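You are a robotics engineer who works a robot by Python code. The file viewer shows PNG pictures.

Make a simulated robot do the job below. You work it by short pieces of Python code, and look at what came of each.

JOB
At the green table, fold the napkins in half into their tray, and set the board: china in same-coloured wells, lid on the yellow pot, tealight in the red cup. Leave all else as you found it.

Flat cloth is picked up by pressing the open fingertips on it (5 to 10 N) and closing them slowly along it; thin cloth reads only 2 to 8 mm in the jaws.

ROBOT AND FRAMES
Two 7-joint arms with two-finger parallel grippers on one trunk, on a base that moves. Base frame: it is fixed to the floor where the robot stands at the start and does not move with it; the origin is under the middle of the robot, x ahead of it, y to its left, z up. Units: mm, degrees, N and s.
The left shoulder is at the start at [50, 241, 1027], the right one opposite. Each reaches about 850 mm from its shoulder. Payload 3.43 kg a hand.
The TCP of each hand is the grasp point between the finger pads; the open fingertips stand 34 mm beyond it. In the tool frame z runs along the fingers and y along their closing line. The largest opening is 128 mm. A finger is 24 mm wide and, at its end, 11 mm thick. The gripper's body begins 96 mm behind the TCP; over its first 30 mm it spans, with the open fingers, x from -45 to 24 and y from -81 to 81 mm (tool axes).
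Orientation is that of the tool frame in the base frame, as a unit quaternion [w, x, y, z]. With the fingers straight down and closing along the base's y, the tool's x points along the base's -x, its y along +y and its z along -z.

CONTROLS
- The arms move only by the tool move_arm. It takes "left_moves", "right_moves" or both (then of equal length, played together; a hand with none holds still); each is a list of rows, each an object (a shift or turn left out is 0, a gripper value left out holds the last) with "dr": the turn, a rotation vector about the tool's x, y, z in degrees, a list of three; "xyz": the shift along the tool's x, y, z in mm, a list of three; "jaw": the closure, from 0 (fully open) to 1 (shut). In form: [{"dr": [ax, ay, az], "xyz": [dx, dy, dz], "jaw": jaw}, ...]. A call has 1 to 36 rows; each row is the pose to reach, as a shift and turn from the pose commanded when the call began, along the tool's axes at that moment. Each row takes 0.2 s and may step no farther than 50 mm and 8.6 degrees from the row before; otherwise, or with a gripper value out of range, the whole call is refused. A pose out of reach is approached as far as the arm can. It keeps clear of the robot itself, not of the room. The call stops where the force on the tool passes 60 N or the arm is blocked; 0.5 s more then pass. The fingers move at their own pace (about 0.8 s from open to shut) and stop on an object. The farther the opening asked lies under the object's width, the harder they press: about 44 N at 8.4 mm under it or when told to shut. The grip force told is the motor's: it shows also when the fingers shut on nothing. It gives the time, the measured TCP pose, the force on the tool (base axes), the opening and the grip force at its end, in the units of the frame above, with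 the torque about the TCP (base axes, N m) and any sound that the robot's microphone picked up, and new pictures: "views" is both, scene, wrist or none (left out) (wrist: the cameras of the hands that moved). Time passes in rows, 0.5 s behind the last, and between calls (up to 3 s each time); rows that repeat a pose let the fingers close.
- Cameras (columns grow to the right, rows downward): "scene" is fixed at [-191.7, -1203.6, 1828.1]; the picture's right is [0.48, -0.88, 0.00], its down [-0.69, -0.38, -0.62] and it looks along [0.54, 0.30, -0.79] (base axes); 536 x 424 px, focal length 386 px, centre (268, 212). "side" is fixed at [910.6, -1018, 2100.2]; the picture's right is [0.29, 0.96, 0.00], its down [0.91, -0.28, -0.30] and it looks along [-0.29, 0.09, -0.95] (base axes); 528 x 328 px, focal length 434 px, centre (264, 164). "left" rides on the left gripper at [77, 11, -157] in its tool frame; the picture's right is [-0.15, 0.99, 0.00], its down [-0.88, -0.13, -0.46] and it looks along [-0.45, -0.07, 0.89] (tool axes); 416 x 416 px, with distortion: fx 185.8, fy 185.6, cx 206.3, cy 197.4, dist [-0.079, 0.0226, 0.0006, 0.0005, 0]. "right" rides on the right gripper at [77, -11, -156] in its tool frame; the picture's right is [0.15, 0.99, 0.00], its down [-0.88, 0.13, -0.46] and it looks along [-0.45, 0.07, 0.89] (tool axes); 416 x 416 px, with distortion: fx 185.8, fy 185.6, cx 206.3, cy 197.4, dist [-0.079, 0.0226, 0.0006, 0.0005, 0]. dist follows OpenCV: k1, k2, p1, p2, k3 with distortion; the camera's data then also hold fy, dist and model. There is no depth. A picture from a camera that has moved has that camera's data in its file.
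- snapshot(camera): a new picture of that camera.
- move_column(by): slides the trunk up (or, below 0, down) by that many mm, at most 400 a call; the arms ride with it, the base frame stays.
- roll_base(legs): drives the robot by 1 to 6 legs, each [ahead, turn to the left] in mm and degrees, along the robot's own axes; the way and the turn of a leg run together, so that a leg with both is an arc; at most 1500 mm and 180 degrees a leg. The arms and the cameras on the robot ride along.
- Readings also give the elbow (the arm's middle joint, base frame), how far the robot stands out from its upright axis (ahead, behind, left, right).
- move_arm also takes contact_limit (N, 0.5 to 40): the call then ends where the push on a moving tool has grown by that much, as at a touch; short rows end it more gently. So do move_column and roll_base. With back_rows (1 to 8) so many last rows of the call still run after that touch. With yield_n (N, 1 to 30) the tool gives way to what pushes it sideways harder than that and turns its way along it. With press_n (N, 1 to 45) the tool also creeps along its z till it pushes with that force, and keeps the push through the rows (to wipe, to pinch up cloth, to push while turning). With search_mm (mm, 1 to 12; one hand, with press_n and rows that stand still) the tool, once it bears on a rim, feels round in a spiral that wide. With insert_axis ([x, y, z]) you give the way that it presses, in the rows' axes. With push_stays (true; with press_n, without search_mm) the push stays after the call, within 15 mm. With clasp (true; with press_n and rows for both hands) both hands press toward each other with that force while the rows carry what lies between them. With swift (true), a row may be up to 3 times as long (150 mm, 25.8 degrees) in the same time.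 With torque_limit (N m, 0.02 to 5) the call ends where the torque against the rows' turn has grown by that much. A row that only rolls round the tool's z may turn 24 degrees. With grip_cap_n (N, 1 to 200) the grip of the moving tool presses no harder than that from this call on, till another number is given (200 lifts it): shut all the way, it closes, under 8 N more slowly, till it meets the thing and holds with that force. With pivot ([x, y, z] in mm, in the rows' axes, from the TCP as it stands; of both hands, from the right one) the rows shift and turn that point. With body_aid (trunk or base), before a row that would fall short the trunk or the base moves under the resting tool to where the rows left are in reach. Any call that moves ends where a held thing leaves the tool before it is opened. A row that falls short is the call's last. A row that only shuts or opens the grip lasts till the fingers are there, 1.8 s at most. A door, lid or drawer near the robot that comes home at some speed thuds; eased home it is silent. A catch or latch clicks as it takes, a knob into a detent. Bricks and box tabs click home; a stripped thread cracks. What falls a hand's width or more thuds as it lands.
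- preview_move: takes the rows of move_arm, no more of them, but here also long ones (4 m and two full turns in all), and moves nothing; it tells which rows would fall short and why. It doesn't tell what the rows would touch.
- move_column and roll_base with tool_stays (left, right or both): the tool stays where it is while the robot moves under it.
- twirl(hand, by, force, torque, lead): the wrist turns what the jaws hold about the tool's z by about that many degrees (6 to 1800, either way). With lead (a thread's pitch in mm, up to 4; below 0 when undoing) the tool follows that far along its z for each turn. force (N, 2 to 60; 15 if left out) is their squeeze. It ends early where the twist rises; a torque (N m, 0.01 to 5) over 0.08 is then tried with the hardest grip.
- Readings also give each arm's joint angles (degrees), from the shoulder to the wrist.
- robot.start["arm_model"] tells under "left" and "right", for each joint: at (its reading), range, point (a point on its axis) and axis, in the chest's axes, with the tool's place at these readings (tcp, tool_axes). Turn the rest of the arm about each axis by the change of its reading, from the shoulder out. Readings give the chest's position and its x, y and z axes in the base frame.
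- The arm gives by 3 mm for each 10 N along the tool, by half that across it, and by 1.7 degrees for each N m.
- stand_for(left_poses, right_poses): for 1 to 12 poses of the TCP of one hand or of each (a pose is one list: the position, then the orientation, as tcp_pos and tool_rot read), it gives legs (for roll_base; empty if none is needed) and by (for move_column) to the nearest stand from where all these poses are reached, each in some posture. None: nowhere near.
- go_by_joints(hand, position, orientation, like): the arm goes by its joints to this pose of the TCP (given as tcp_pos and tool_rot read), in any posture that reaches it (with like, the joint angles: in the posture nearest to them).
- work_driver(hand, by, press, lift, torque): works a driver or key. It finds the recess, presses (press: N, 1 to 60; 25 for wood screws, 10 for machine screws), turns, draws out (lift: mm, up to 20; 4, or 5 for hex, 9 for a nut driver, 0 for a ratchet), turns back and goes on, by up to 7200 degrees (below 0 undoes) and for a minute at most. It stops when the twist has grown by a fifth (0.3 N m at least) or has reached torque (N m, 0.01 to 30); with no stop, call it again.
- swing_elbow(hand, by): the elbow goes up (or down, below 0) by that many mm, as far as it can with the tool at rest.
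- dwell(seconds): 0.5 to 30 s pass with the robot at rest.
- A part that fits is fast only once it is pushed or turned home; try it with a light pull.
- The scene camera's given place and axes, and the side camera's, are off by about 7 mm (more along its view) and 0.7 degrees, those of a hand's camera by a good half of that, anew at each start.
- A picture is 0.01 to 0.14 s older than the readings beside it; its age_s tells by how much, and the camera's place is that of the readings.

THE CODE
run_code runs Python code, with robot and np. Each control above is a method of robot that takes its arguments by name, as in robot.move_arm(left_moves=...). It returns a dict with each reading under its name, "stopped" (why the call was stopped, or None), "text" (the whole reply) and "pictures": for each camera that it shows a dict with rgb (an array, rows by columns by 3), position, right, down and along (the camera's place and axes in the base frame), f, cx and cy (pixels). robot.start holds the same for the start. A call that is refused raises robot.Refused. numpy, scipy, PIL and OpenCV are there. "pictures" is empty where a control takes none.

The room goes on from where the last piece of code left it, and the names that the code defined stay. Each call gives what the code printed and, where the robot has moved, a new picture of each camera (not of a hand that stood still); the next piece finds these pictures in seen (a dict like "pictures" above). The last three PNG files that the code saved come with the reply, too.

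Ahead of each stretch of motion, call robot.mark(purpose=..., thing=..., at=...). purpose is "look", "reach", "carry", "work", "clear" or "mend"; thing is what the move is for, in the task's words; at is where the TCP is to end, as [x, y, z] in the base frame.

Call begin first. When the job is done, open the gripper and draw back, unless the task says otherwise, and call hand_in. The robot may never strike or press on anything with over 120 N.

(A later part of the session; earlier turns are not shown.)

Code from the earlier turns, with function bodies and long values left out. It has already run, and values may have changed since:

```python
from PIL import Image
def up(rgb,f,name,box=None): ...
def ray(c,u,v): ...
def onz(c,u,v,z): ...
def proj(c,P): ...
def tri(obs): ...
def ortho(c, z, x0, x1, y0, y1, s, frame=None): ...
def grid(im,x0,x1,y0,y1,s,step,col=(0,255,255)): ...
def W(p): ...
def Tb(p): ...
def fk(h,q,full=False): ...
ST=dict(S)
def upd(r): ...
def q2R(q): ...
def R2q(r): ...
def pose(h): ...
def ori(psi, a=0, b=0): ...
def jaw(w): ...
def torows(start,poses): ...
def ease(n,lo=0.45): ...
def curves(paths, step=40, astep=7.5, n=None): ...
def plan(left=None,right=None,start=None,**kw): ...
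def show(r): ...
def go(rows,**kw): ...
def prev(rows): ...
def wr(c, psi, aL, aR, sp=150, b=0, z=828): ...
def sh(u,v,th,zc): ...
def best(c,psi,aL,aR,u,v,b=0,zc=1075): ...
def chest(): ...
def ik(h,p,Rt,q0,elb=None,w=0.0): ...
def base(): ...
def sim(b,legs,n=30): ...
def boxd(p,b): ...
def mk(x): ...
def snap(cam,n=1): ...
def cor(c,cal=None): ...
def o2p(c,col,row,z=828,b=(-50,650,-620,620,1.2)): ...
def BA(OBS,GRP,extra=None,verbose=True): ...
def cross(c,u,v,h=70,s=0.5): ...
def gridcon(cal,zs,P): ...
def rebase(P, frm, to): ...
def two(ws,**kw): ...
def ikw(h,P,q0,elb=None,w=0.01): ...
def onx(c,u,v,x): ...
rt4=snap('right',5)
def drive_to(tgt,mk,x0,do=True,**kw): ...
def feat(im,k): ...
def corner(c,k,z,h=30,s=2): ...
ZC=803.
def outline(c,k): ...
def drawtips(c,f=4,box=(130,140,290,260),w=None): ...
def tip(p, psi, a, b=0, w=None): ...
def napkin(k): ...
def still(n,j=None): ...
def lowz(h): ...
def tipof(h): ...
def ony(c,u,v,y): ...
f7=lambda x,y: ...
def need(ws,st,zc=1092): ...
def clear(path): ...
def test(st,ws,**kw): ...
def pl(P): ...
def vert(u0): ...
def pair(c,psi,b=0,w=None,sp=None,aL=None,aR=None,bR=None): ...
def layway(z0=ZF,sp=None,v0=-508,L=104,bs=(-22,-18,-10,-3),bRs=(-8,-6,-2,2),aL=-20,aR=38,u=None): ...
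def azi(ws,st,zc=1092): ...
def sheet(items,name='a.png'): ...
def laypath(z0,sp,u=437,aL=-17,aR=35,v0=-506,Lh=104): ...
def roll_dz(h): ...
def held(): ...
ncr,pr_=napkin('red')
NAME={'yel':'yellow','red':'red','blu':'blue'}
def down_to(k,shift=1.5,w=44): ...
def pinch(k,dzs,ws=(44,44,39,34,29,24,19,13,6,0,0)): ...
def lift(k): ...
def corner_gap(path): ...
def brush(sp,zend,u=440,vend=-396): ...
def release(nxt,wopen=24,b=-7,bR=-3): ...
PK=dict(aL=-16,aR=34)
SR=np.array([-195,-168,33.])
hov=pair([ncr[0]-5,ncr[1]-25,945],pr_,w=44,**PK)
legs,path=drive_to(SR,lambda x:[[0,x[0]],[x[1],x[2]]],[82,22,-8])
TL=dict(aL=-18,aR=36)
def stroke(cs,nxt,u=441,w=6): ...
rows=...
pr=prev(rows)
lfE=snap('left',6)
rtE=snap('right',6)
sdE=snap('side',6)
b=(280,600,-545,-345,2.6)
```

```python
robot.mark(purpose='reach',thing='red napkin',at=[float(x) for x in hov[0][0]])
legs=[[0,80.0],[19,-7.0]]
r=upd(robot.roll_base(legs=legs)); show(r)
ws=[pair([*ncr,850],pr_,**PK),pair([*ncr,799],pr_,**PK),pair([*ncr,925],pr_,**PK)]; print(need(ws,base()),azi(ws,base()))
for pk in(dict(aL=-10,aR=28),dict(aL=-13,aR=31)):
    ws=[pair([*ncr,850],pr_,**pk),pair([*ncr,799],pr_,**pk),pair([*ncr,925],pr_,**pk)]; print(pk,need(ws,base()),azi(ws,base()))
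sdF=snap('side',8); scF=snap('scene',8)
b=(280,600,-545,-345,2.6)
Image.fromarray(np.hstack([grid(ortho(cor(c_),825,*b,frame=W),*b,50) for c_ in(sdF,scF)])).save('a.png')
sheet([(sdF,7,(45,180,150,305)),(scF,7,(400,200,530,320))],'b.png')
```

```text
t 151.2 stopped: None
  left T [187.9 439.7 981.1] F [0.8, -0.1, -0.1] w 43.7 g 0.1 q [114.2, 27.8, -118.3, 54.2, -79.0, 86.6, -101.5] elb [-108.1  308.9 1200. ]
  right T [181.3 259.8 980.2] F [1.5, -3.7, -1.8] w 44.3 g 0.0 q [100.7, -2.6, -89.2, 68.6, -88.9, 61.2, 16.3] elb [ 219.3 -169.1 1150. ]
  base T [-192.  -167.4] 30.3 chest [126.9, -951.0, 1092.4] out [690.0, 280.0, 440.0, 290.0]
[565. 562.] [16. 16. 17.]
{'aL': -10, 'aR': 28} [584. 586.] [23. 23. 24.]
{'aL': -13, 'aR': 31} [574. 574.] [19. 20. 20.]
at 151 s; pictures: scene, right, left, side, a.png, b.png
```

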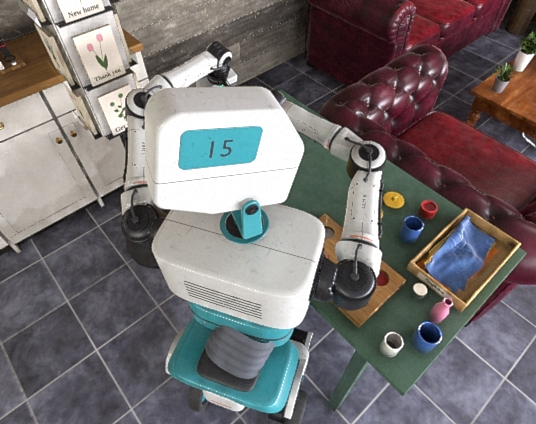

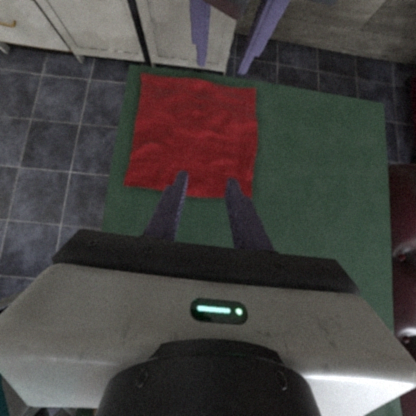

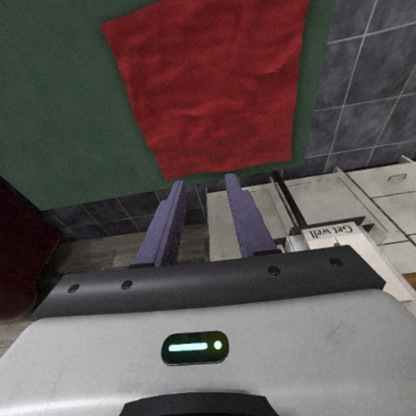

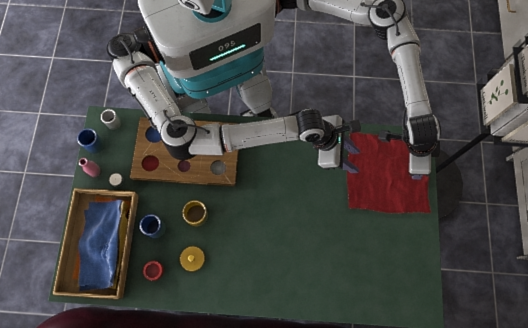

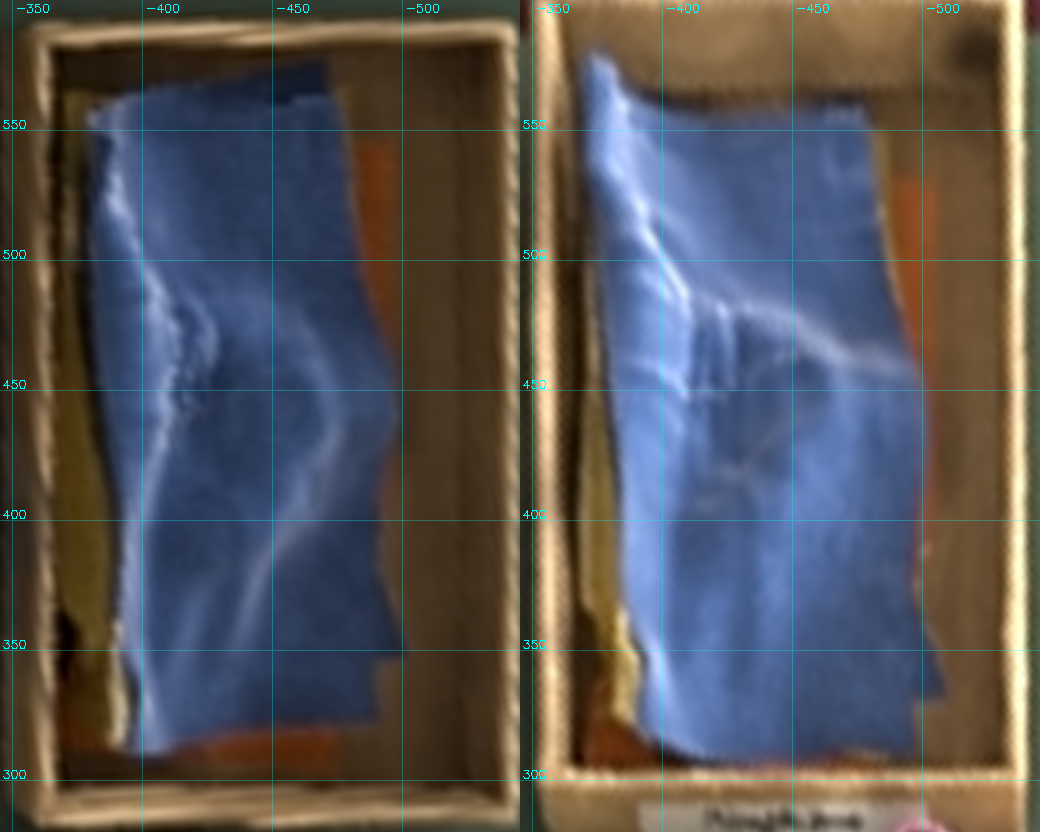

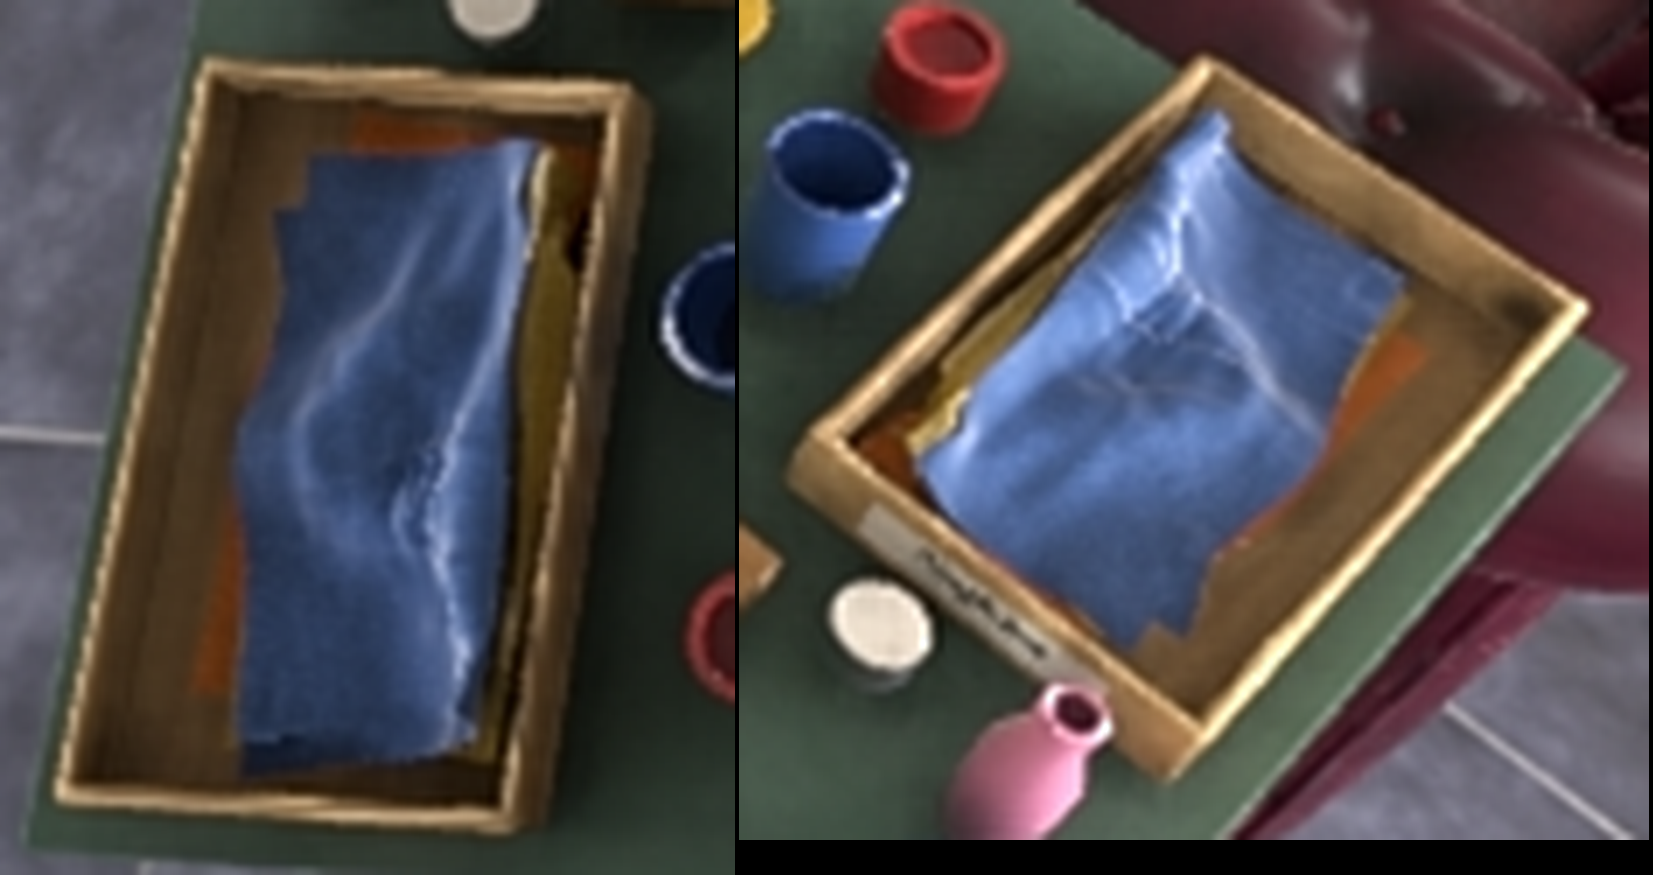

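```python
def down_to(k,shift=0.5,w=44):
    nc,npsi=napkin(k); n=np.array([np.sin(np.radians(npsi)),-np.cos(np.radians(npsi))]); c=nc+n*shift
    ws=[pair([c[0],c[1],850],npsi,w=w,**PK),pair([*c,807],npsi,w=w,**PK)]; end=[pair([*c,z],npsi,w=w,**PK) for z in(803,800,797.5,797.5,797.5)]
    cs=curves([[(*pose(h),None)]+[x[i] for x in ws] for i,h in enumerate(('left','right'))],step=28)
    rows={h+'_moves':torows(pose(h),cs[i]+[x[i] for x in end]) for i,h in enumerate(('left','right'))}
    pr=prev(rows); assert 'every row' in pr['text']
    robot.mark(purpose='reach',thing=NAME[k]+' napkin',at=[float(x) for x in end[-1][0][0]])
    r=go(rows); print('low',lowz('left'),lowz('right'),'far-near dz',roll_dz('left'),roll_dz('right'),tipof('left'),tipof('right'))
down_to('red',shift=0)
```

```text
12 rows: every row is in reach
t 153.6 stopped: None
  left T [157.8 486.7 836.2] F [0.8, -0.2, 6.5] w 43.7 g 0.0 q [100.6, 33.9, -120.6, 55.8, -84.6, 72.2, -98.5] elb [-120.3  335.4 1132. ]
  right T [158.7 307.3 835.9] F [1.6, -2.3, 2.9] w 44.3 g 0.1 q [85.8, -13.7, -97.0, 53.9, -95.3, 49.0, 9.8] elb [ 182.3 -122.2 1068. ]
  base T [-191.9 -167.4] 30.3 chest [126.2, -951.4, 1092.5] out [690.0, 280.0, 470.0, 300.0]
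low 800.2031120435587 801.0024963343585 far-near dz 0.01 -0.08 [157.7 496.1 803.5] [158.5 326.4 807.8]
at 154 s; pictures: scene, right, left, side
```

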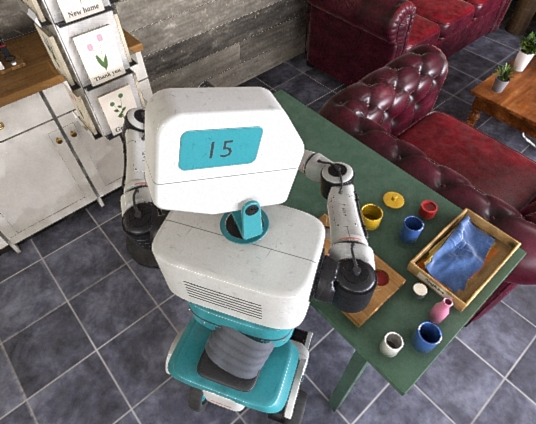

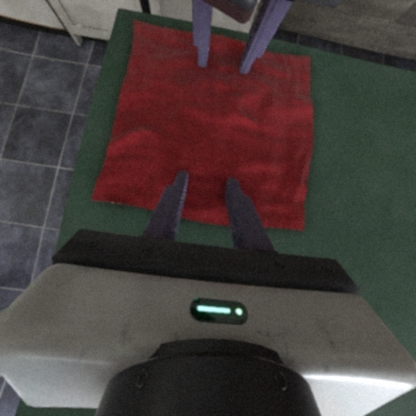

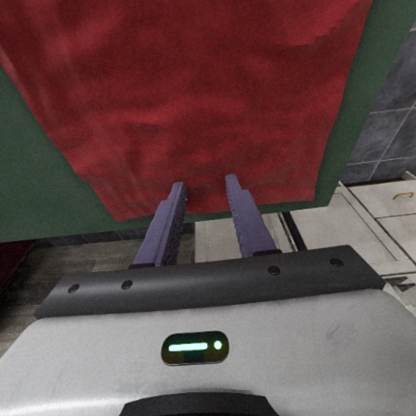

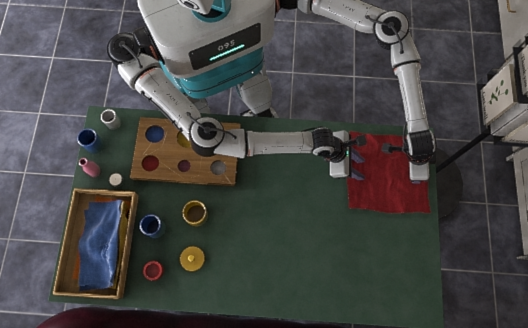

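```python
pinch('red',(0.3,1.2),ws=(44,39,34,29,24,19,13,6,0,0))
```

```text
t 157.6 stopped: None
  left T [156.4 486.  836.2] F [-1.3, -0.2, 5.2] w 1.9 g 44.0 q [100.6, 33.9, -120.6, 55.9, -84.6, 72.5, -98.2] elb [-121.6  335.9 1132. ]
  right T [157.6 307.6 835.8] F [1.1, -2.1, 4.3] w 1.6 g 44.3 q [85.7, -13.7, -97.0, 54.0, -95.4, 48.7, 9.8] elb [ 182.3 -122.2 1068. ]
  base T [-191.9 -167.4] 30.3 chest [125.9, -951.4, 1092.4] out [680.0, 280.0, 470.0, 300.0]
low 800.1922301748068 800.9651495568223 far-near dz -0.18 -0.01 [156.2 495.4 803.5] [157.3 326.8 807.7]
at 158 s; pictures: scene, right, left, side, a.png, b.png
```

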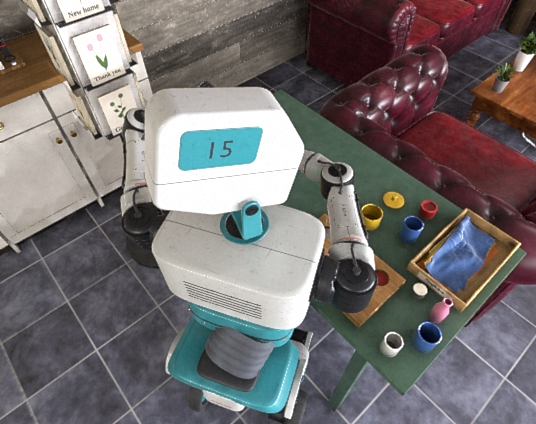

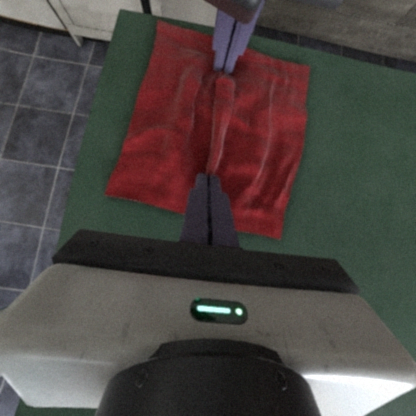

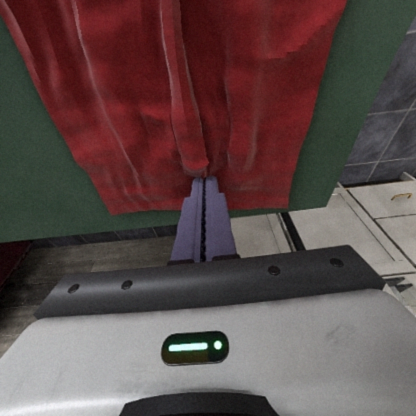

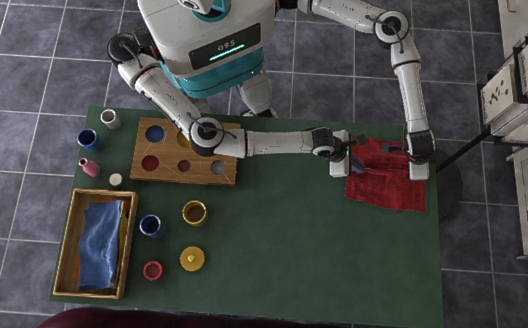

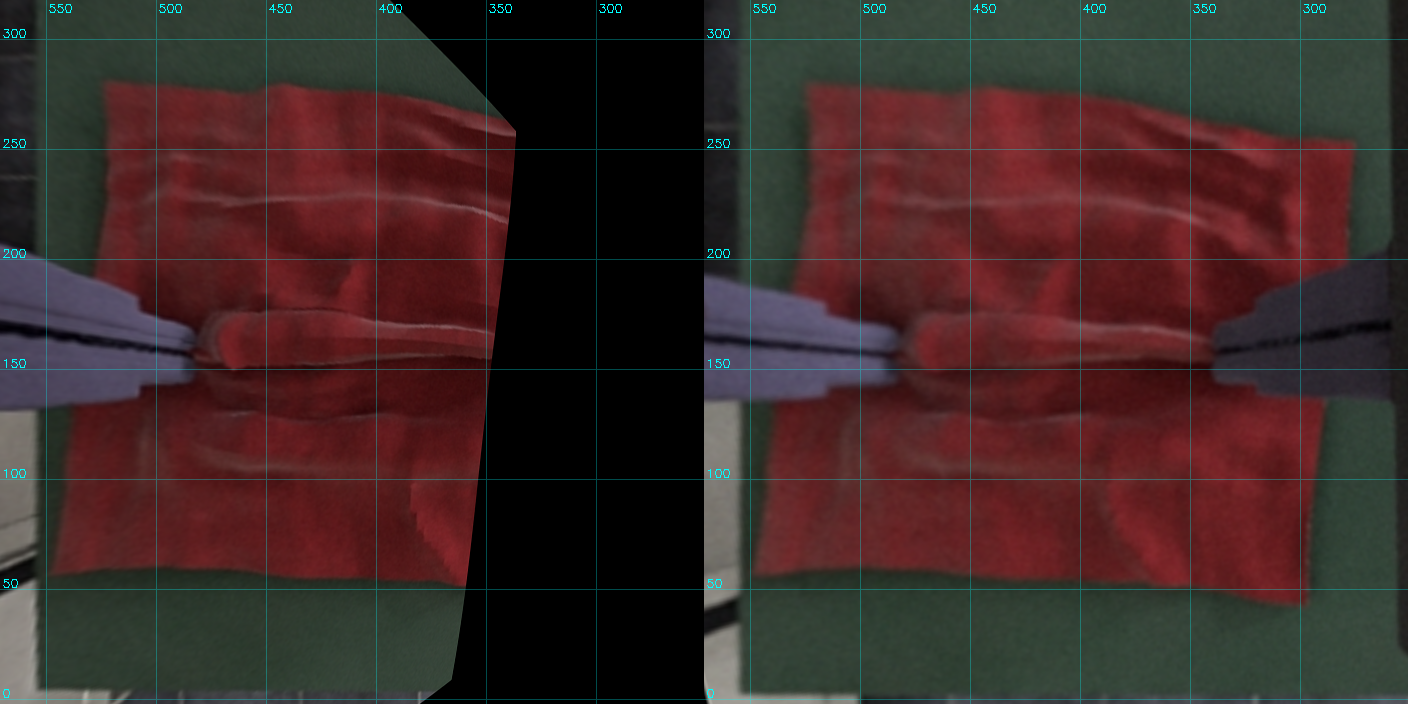

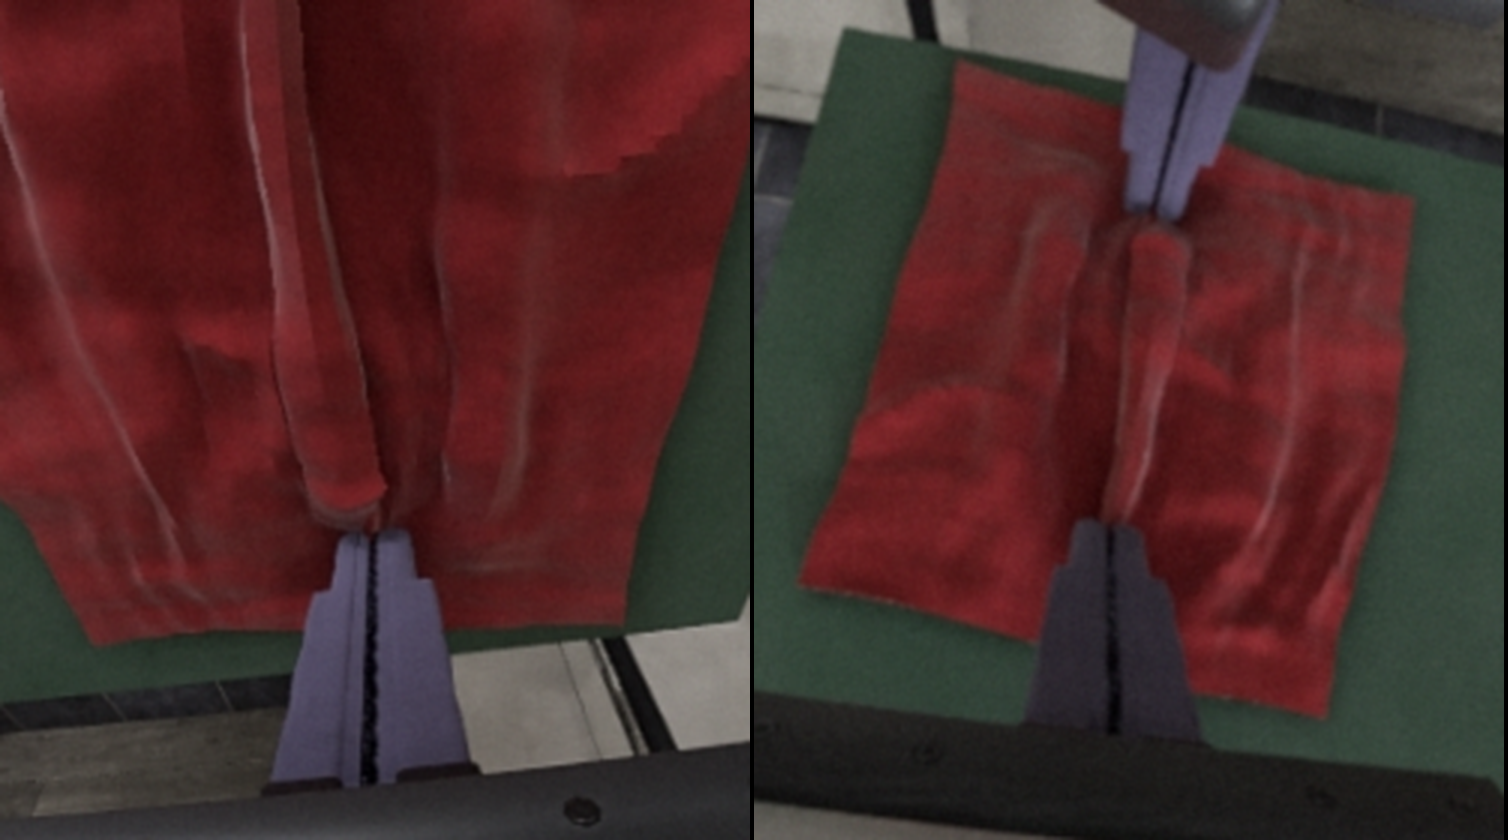

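```python
robot.mark(purpose='mend',thing='red napkin',at=[float(x) for x in ST['left_tcp_pos']])
op=[{'xyz':[0,0,0],'jaw':jaw(w)} for w in(8,16,24,32,40,48,52)]
r=go(dict(left_moves=op,right_moves=op)); print(lowz('left'),lowz('right'),roll_dz('left'),roll_dz('right'),tipof('left'),tipof('right'),ST['left_moment'],ST['right_moment'])
def look_nap(k):
    nc,npsi=napkin(k); b=(nc[0]-160,nc[0]+160,nc[1]-160,nc[1]+160,2.2); cs=[snap(c_,3) for c_ in('left','right')]
    Image.fromarray(np.hstack([grid(ortho(cor(c_),ZC,*b,frame=W),*b,50) for c_ in cs])).save('a.png')
    sheet([(cs[0],3,(80,0,330,280)),(cs[1],3,(90,0,340,280))],'b.png')
look_nap('red')
```

```text
t 183.4 stopped: None
  left T [156.8 486.7 836.3] F [1.8, 0.9, 2.2] w 52.1 g 0.1 q [100.8, 34.2, -120.5, 56.3, -84.7, 72.4, -98.1] elb [-122.8  336.5 1132. ]
  right T [158.1 308.2 836.1] F [1.5, -4.7, -3.8] w 52.1 g 0.1 q [85.8, -13.4, -97.0, 54.5, -95.6, 48.5, 10.1] elb [ 183.6 -122.8 1068. ]
  base T [-191.9 -167.4] 30.3 chest [126.8, -951.0, 1092.4] out [680.0, 280.0, 470.0, 300.0]
800.2690287540191 801.290411889393 0.08 0.06 [156.7 496.1 803.6] [157.8 327.6 808.2] [-0.53, 0.01, 0.03] [0.99, 0.06, 0.25]
at 184 s; pictures: scene, right, left, side, a.png, b.png
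```

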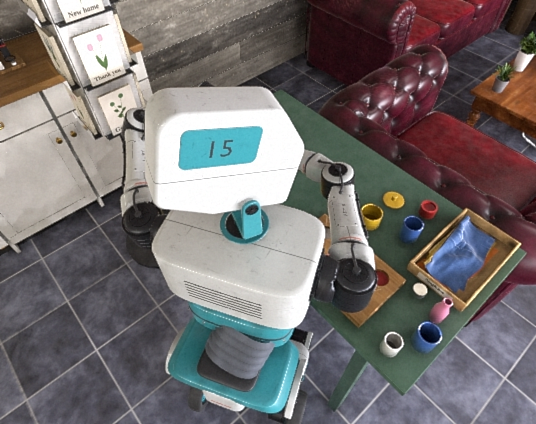

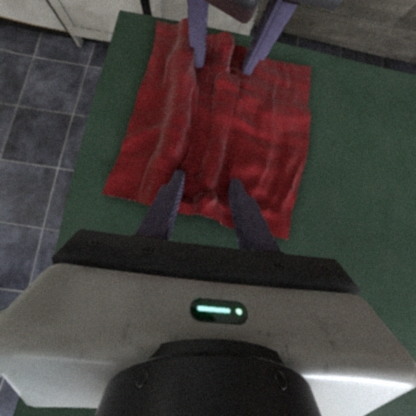

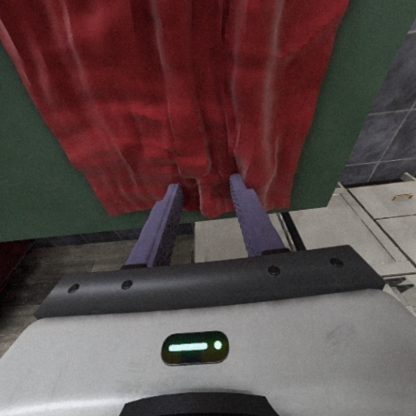

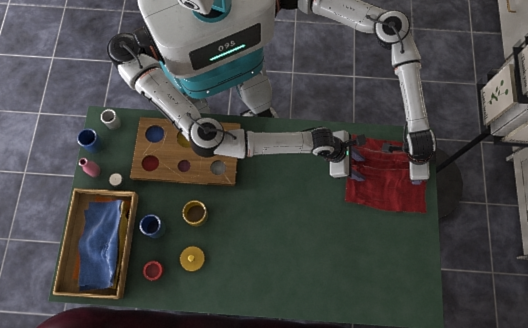

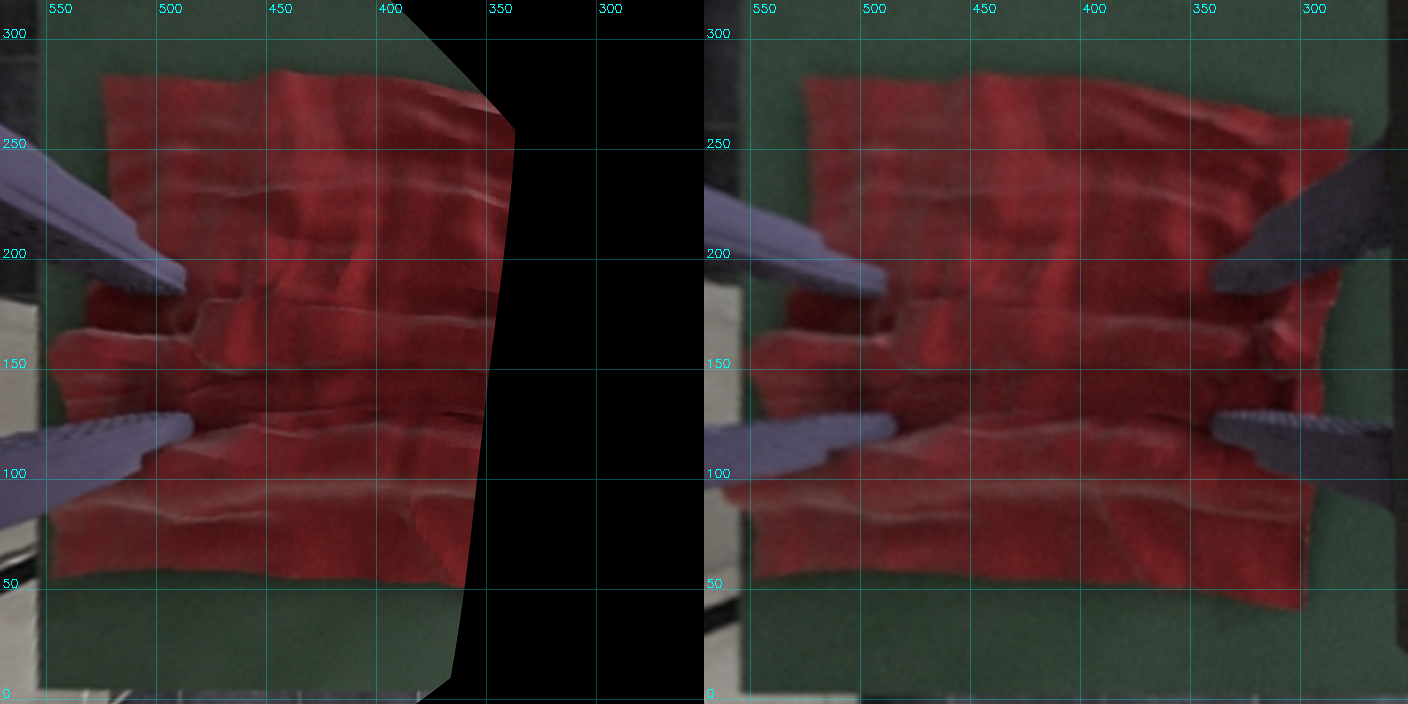

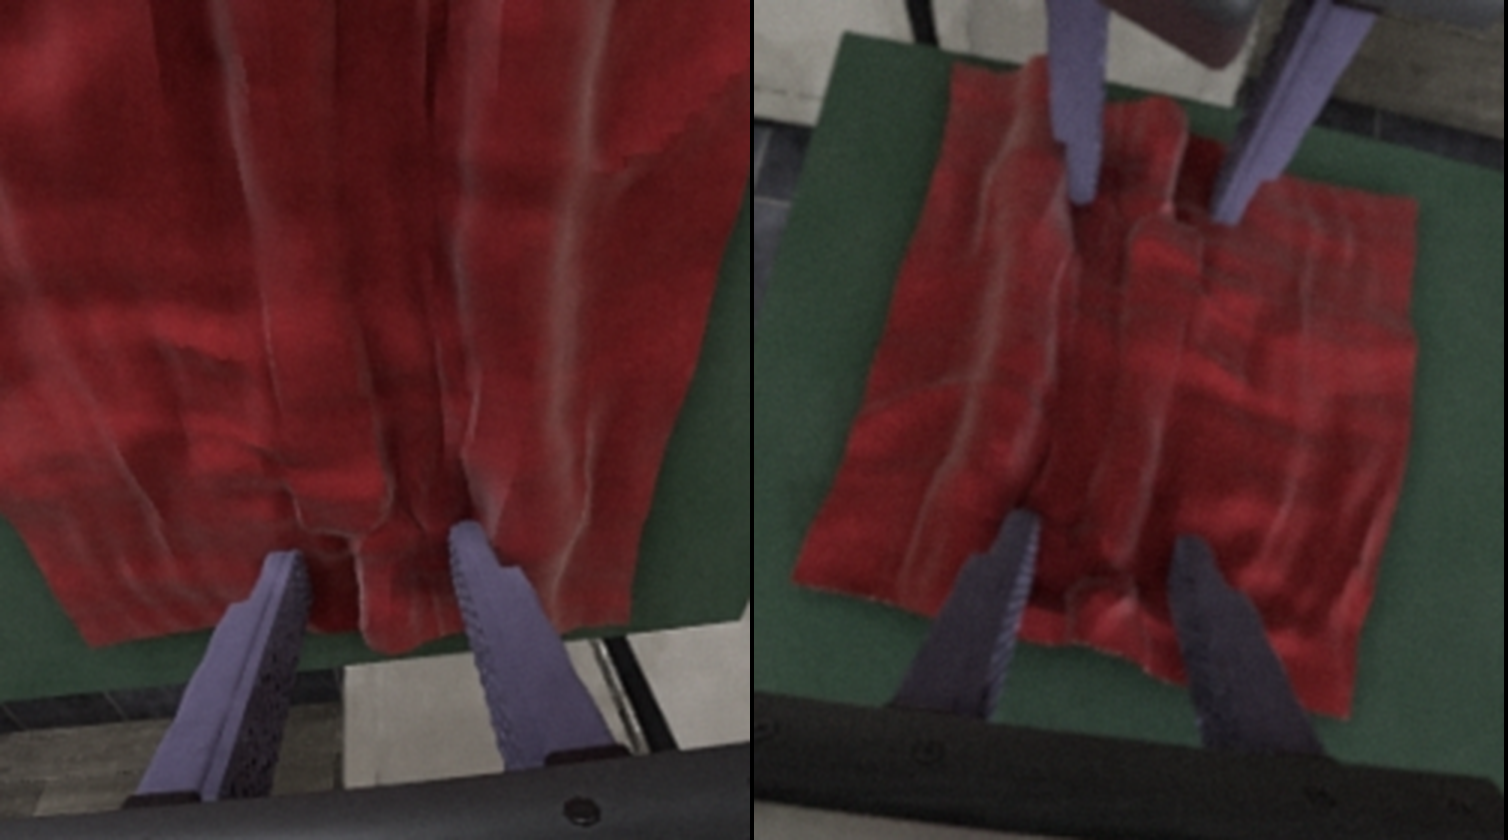

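```python
tl,tr=tipof('left'),tipof('right')
rows=two([pair([157,411.8,830],pr_,w=52,sp=168.5,**PK)],step=20)
r=go(rows)
look_nap('red')
s_=snap('side',6); b=(0,320,250,570,2.2)
Image.fromarray(np.hstack([grid(ortho(cor(c_),ZC,*b,frame=W),*b,50) for c_ in(rt4,s_)])).save('c.png')
```

```text
t 184.3 stopped: None
  left T [156.  486.4 862.8] F [1.6, -0.4, -0.8] w 52.4 g 0.0 q [103.4, 34.7, -119.8, 56.9, -84.4, 75.2, -98.8] elb [-126.   336.4 1144. ]
  right T [158.5 307.6 860.3] F [-1.1, -1.9, -2.1] w 52.1 g 0.2 q [88.3, -13.7, -95.2, 54.0, -93.4, 51.9, 9.1] elb [ 183.2 -121.8 1082. ]
  base T [-191.9 -167.4] 30.3 chest [126.8, -950.8, 1092.3] out [680.0, 280.0, 470.0, 300.0]
at 184 s; pictures: scene, right, left, side, a.png, b.png, c.png
```

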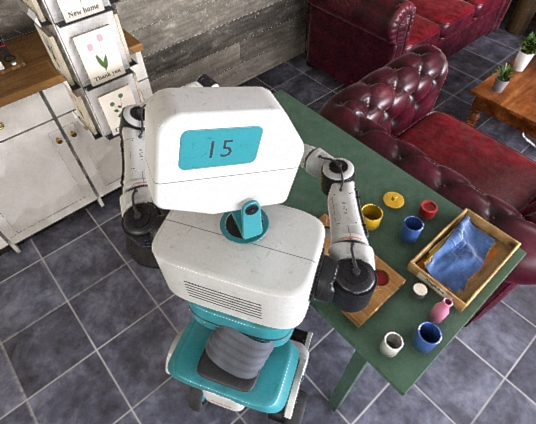

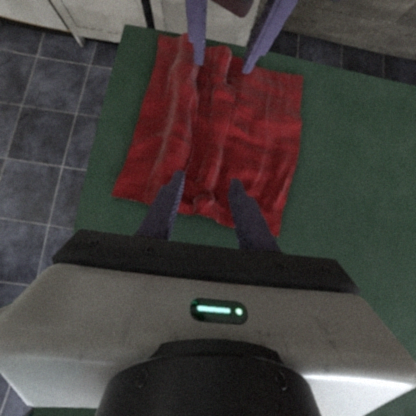

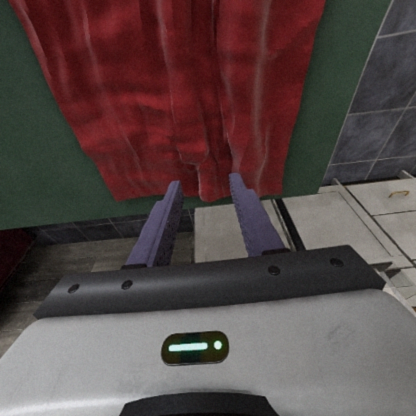

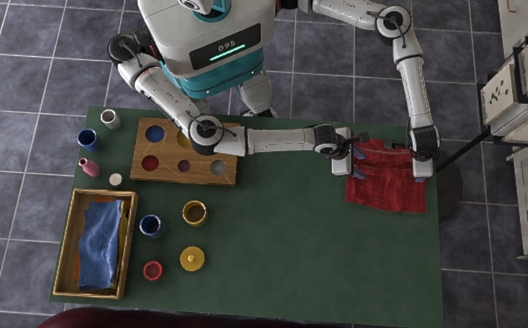

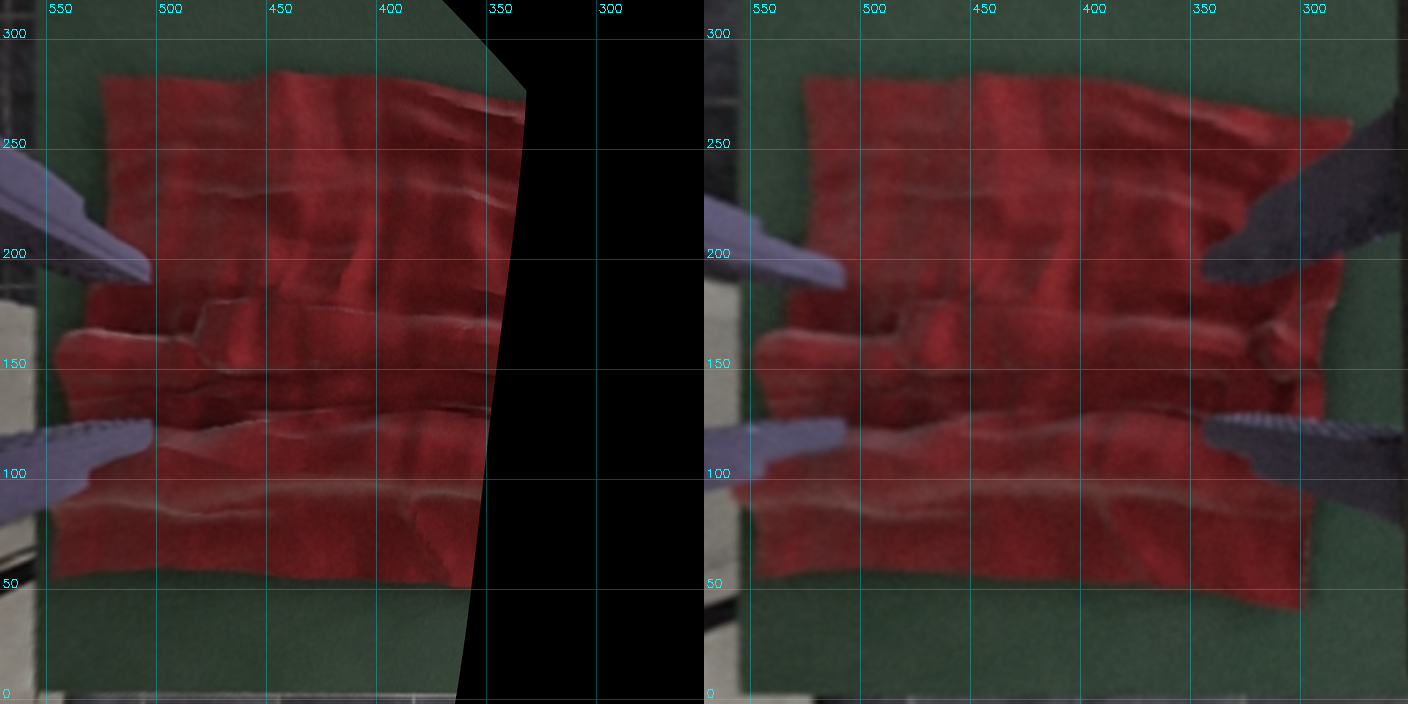

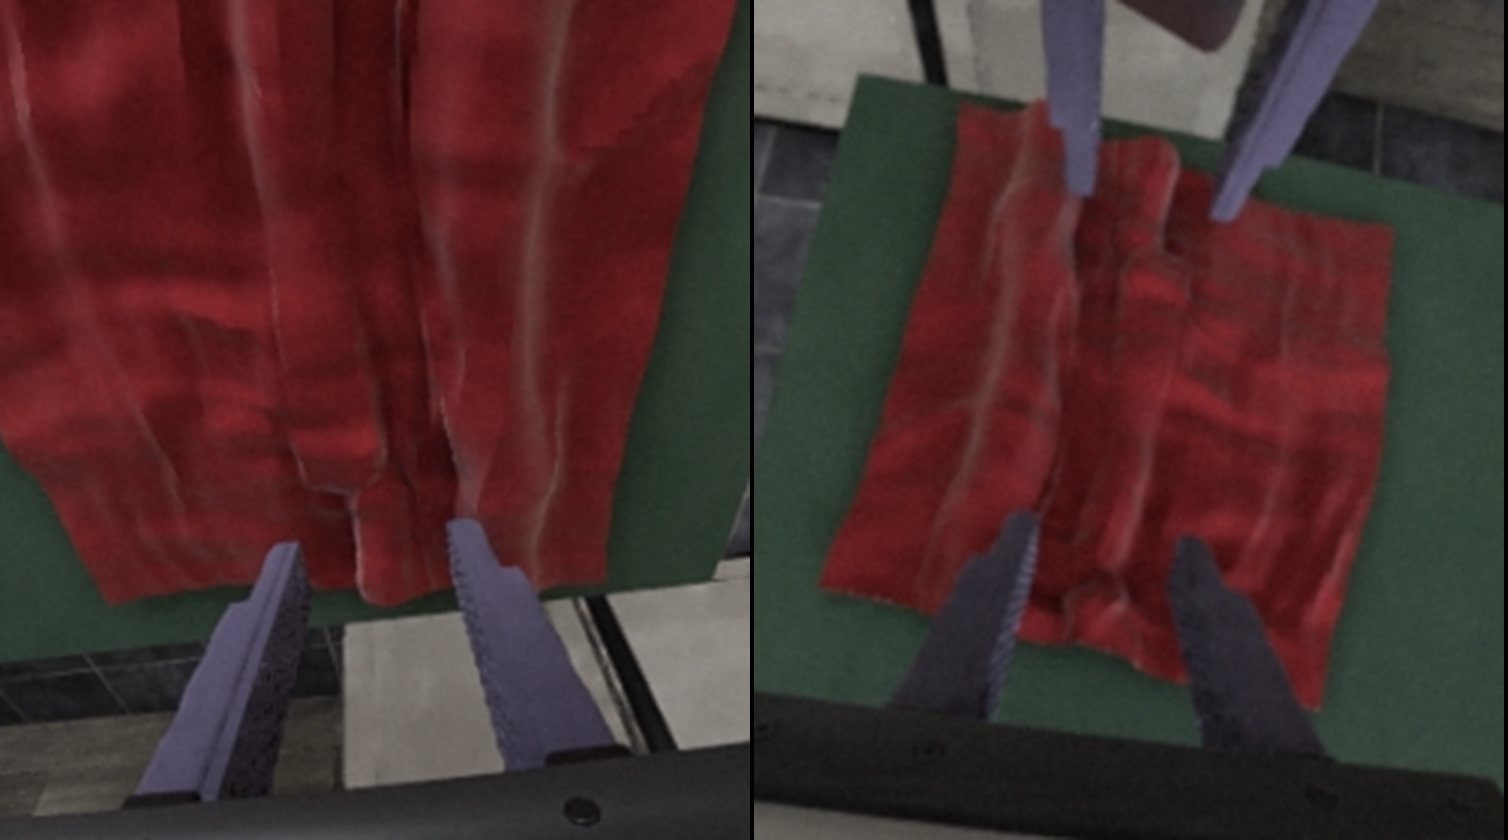

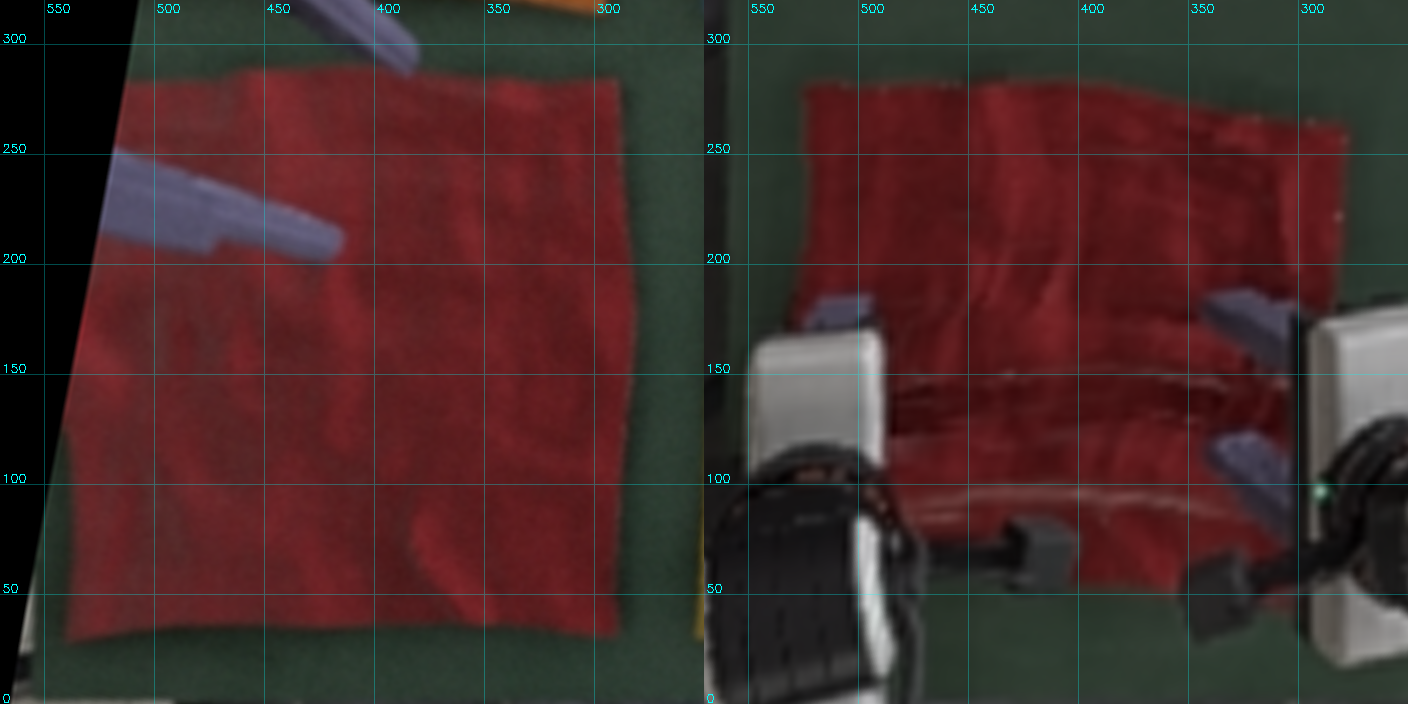

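```python
def pr2(ul,ur,z,w,vl=497,vr=322,aL=-14,aR=41):
    return tip([ul,vl,z],270.6,aL,0,w),tip([ur,vr,z],90.6,aR,0,w)
ws=[pr2(80,72,830,4),pr2(72,63,812,4)]
dr=[pr2(72,63,z,4) for z in(804,800,797,797)]+[pr2(72-d,63-d*0.95,797,4) for d in(4,9,14,19,24,29,33)]+[pr2(39,31.6,z,4) for z in(803,815,835)]
cs=curves([[(*pose(h),None)]+[x[i] for x in ws] for i,h in enumerate(('left','right'))],step=24,astep=5)
rows={h+'_moves':torows(pose(h),cs[i]+[x[i] for x in dr]) for i,h in enumerate(('left','right'))}
print(need(dr,base()),azi(dr,base())); pr=prev(rows)
```

```text
[502. 510.] [15. 15. 15. 15. 15. 16. 16. 16. 17. 17. 18. 18. 17. 17.]
19 rows: every row is in reach
at 184 s; pictures: scene, side
```

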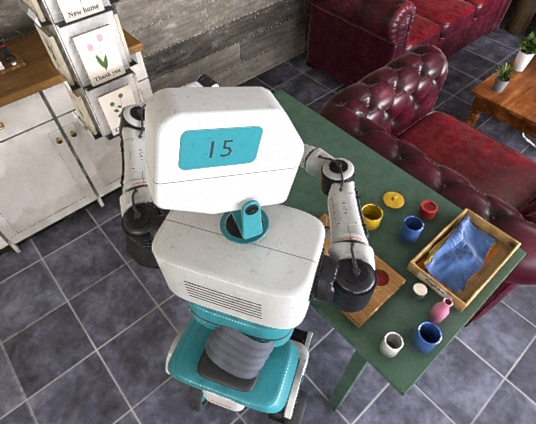

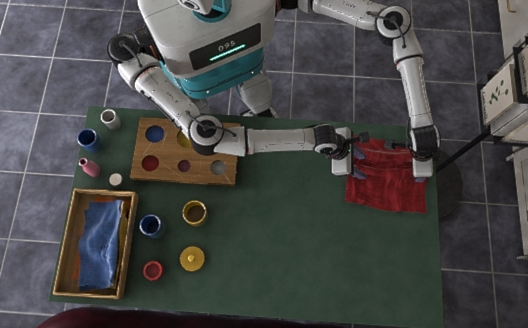

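```python
robot.mark(purpose='mend',thing='red napkin',at=[float(x) for x in dr[-1][0][0]])
r=go(rows)
cs=[snap(c_,4) for c_ in('left','right','side')]; b=(0,320,250,570,1.65)
Image.fromarray(np.hstack([grid(ortho(cor(c_),ZC,*b,frame=W),*b,50) for c_ in cs])).save('a.png')
```

```text
t 188.7 stopped: None
  left T [ 39.4 489.7 871.5] F [0.7, -0.2, -0.5] w 3.8 g 0.0 q [111.1, 58.1, -119.4, 84.0, -91.9, 78.8, -95.2] elb [-250.2  370.7 1147. ]
  right T [ 31.5 300.3 868.3] F [1.9, -3.6, -2.4] w 4.1 g 0.0 q [91.1, -15.9, -99.5, 76.8, -114.5, 48.3, 45.1] elb [ 174.6 -113.3 1095. ]
  base T [-191.9 -167.4] 30.3 chest [126.9, -950.8, 1092.1] out [590.0, 280.0, 560.0, 300.0]
at 189 s; pictures: scene, right, left, side, a.png
```

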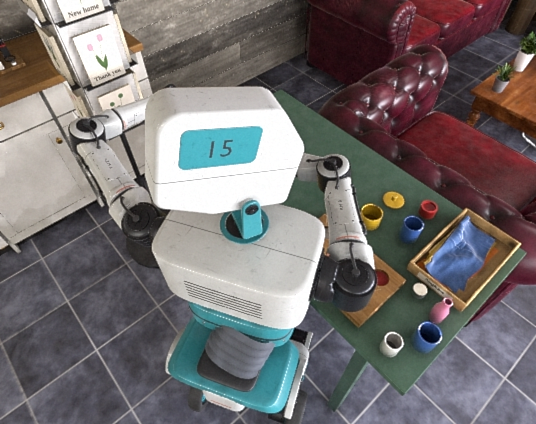

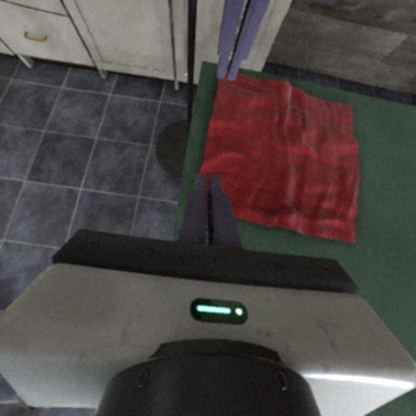

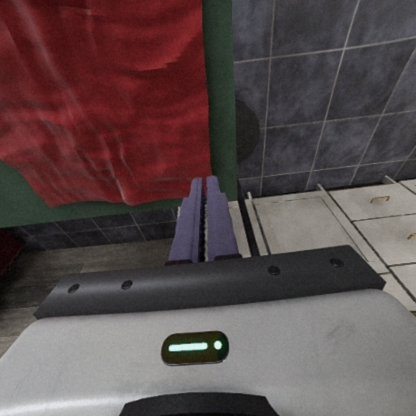

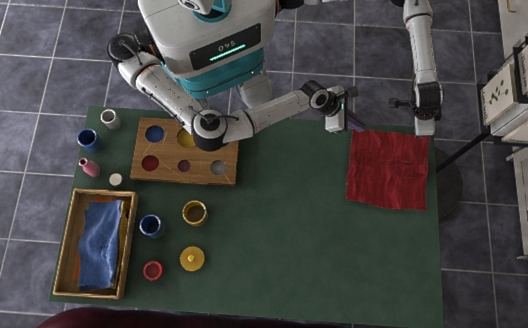

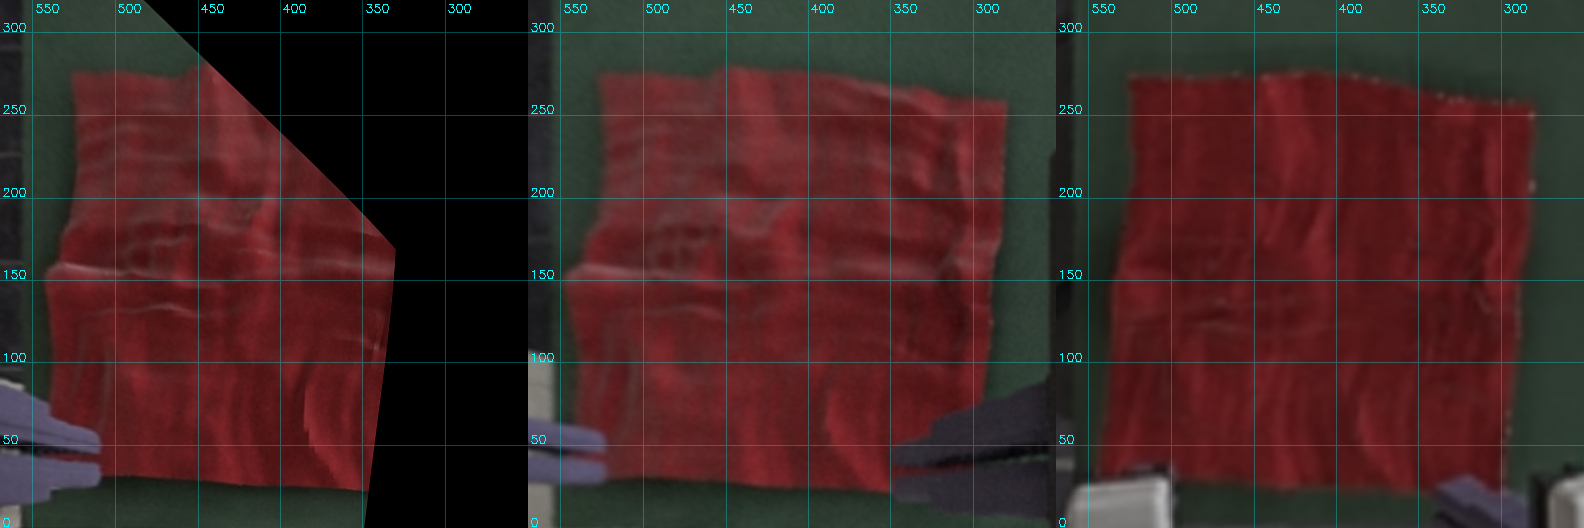

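```python
PK=dict(aL=-15,aR=33)
c=np.array([147.3,410.5]); npsi=86.0; w=48
ws=[pair([c[0]-12,c[1],838],npsi,w=w,**PK),pair([*c,810],npsi,w=w,**PK)]; end=[pair([*c,z],npsi,w=w,**PK) for z in(804,800,796.2,796.2,796.2)]
cs=curves([[(*pose(h),None)]+[x[i] for x in ws] for i,h in enumerate(('left','right'))],step=24,astep=5)
rows={h+'_moves':torows(pose(h),cs[i]+[x[i] for x in end]) for i,h in enumerate(('left','right'))}
pr=prev(rows); assert 'every row' in pr['text']
robot.mark(purpose='reach',thing='red napkin',at=[float(x) for x in end[-1][0][0]])
r=go(rows); print('low',lowz('left'),lowz('right'),'far-near dz',roll_dz('left'),roll_dz('right'),tipof('left'),tipof('right'))
look_nap('red')
```

```text
12 rows: every row is in reach
t 191.2 stopped: None
  left T [152.9 485.7 836.2] F [1.0, 1.1, 8.3] w 48.3 g 0.0 q [98.8, 37.0, -115.1, 58.5, -88.6, 73.4, -102.8] elb [-134.2  344.  1124. ]
  right T [140.8 307.5 836. ] F [-0.1, -4.7, 5.7] w 48.3 g 0.0 q [86.5, -15.2, -97.9, 56.7, -100.4, 50.4, 20.8] elb [ 177.  -116.7 1072. ]
  base T [-191.9 -167.4] 30.3 chest [126.0, -951.7, 1092.3] out [680.0, 280.0, 480.0, 300.0]
low 800.2278153686075 801.0186267547167 far-near dz 0.03 0.04 [153.6 494.6 803.4] [142.1 326.2 807.7]
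at 191 s; pictures: scene, right, left, side, a.png, b.png
```

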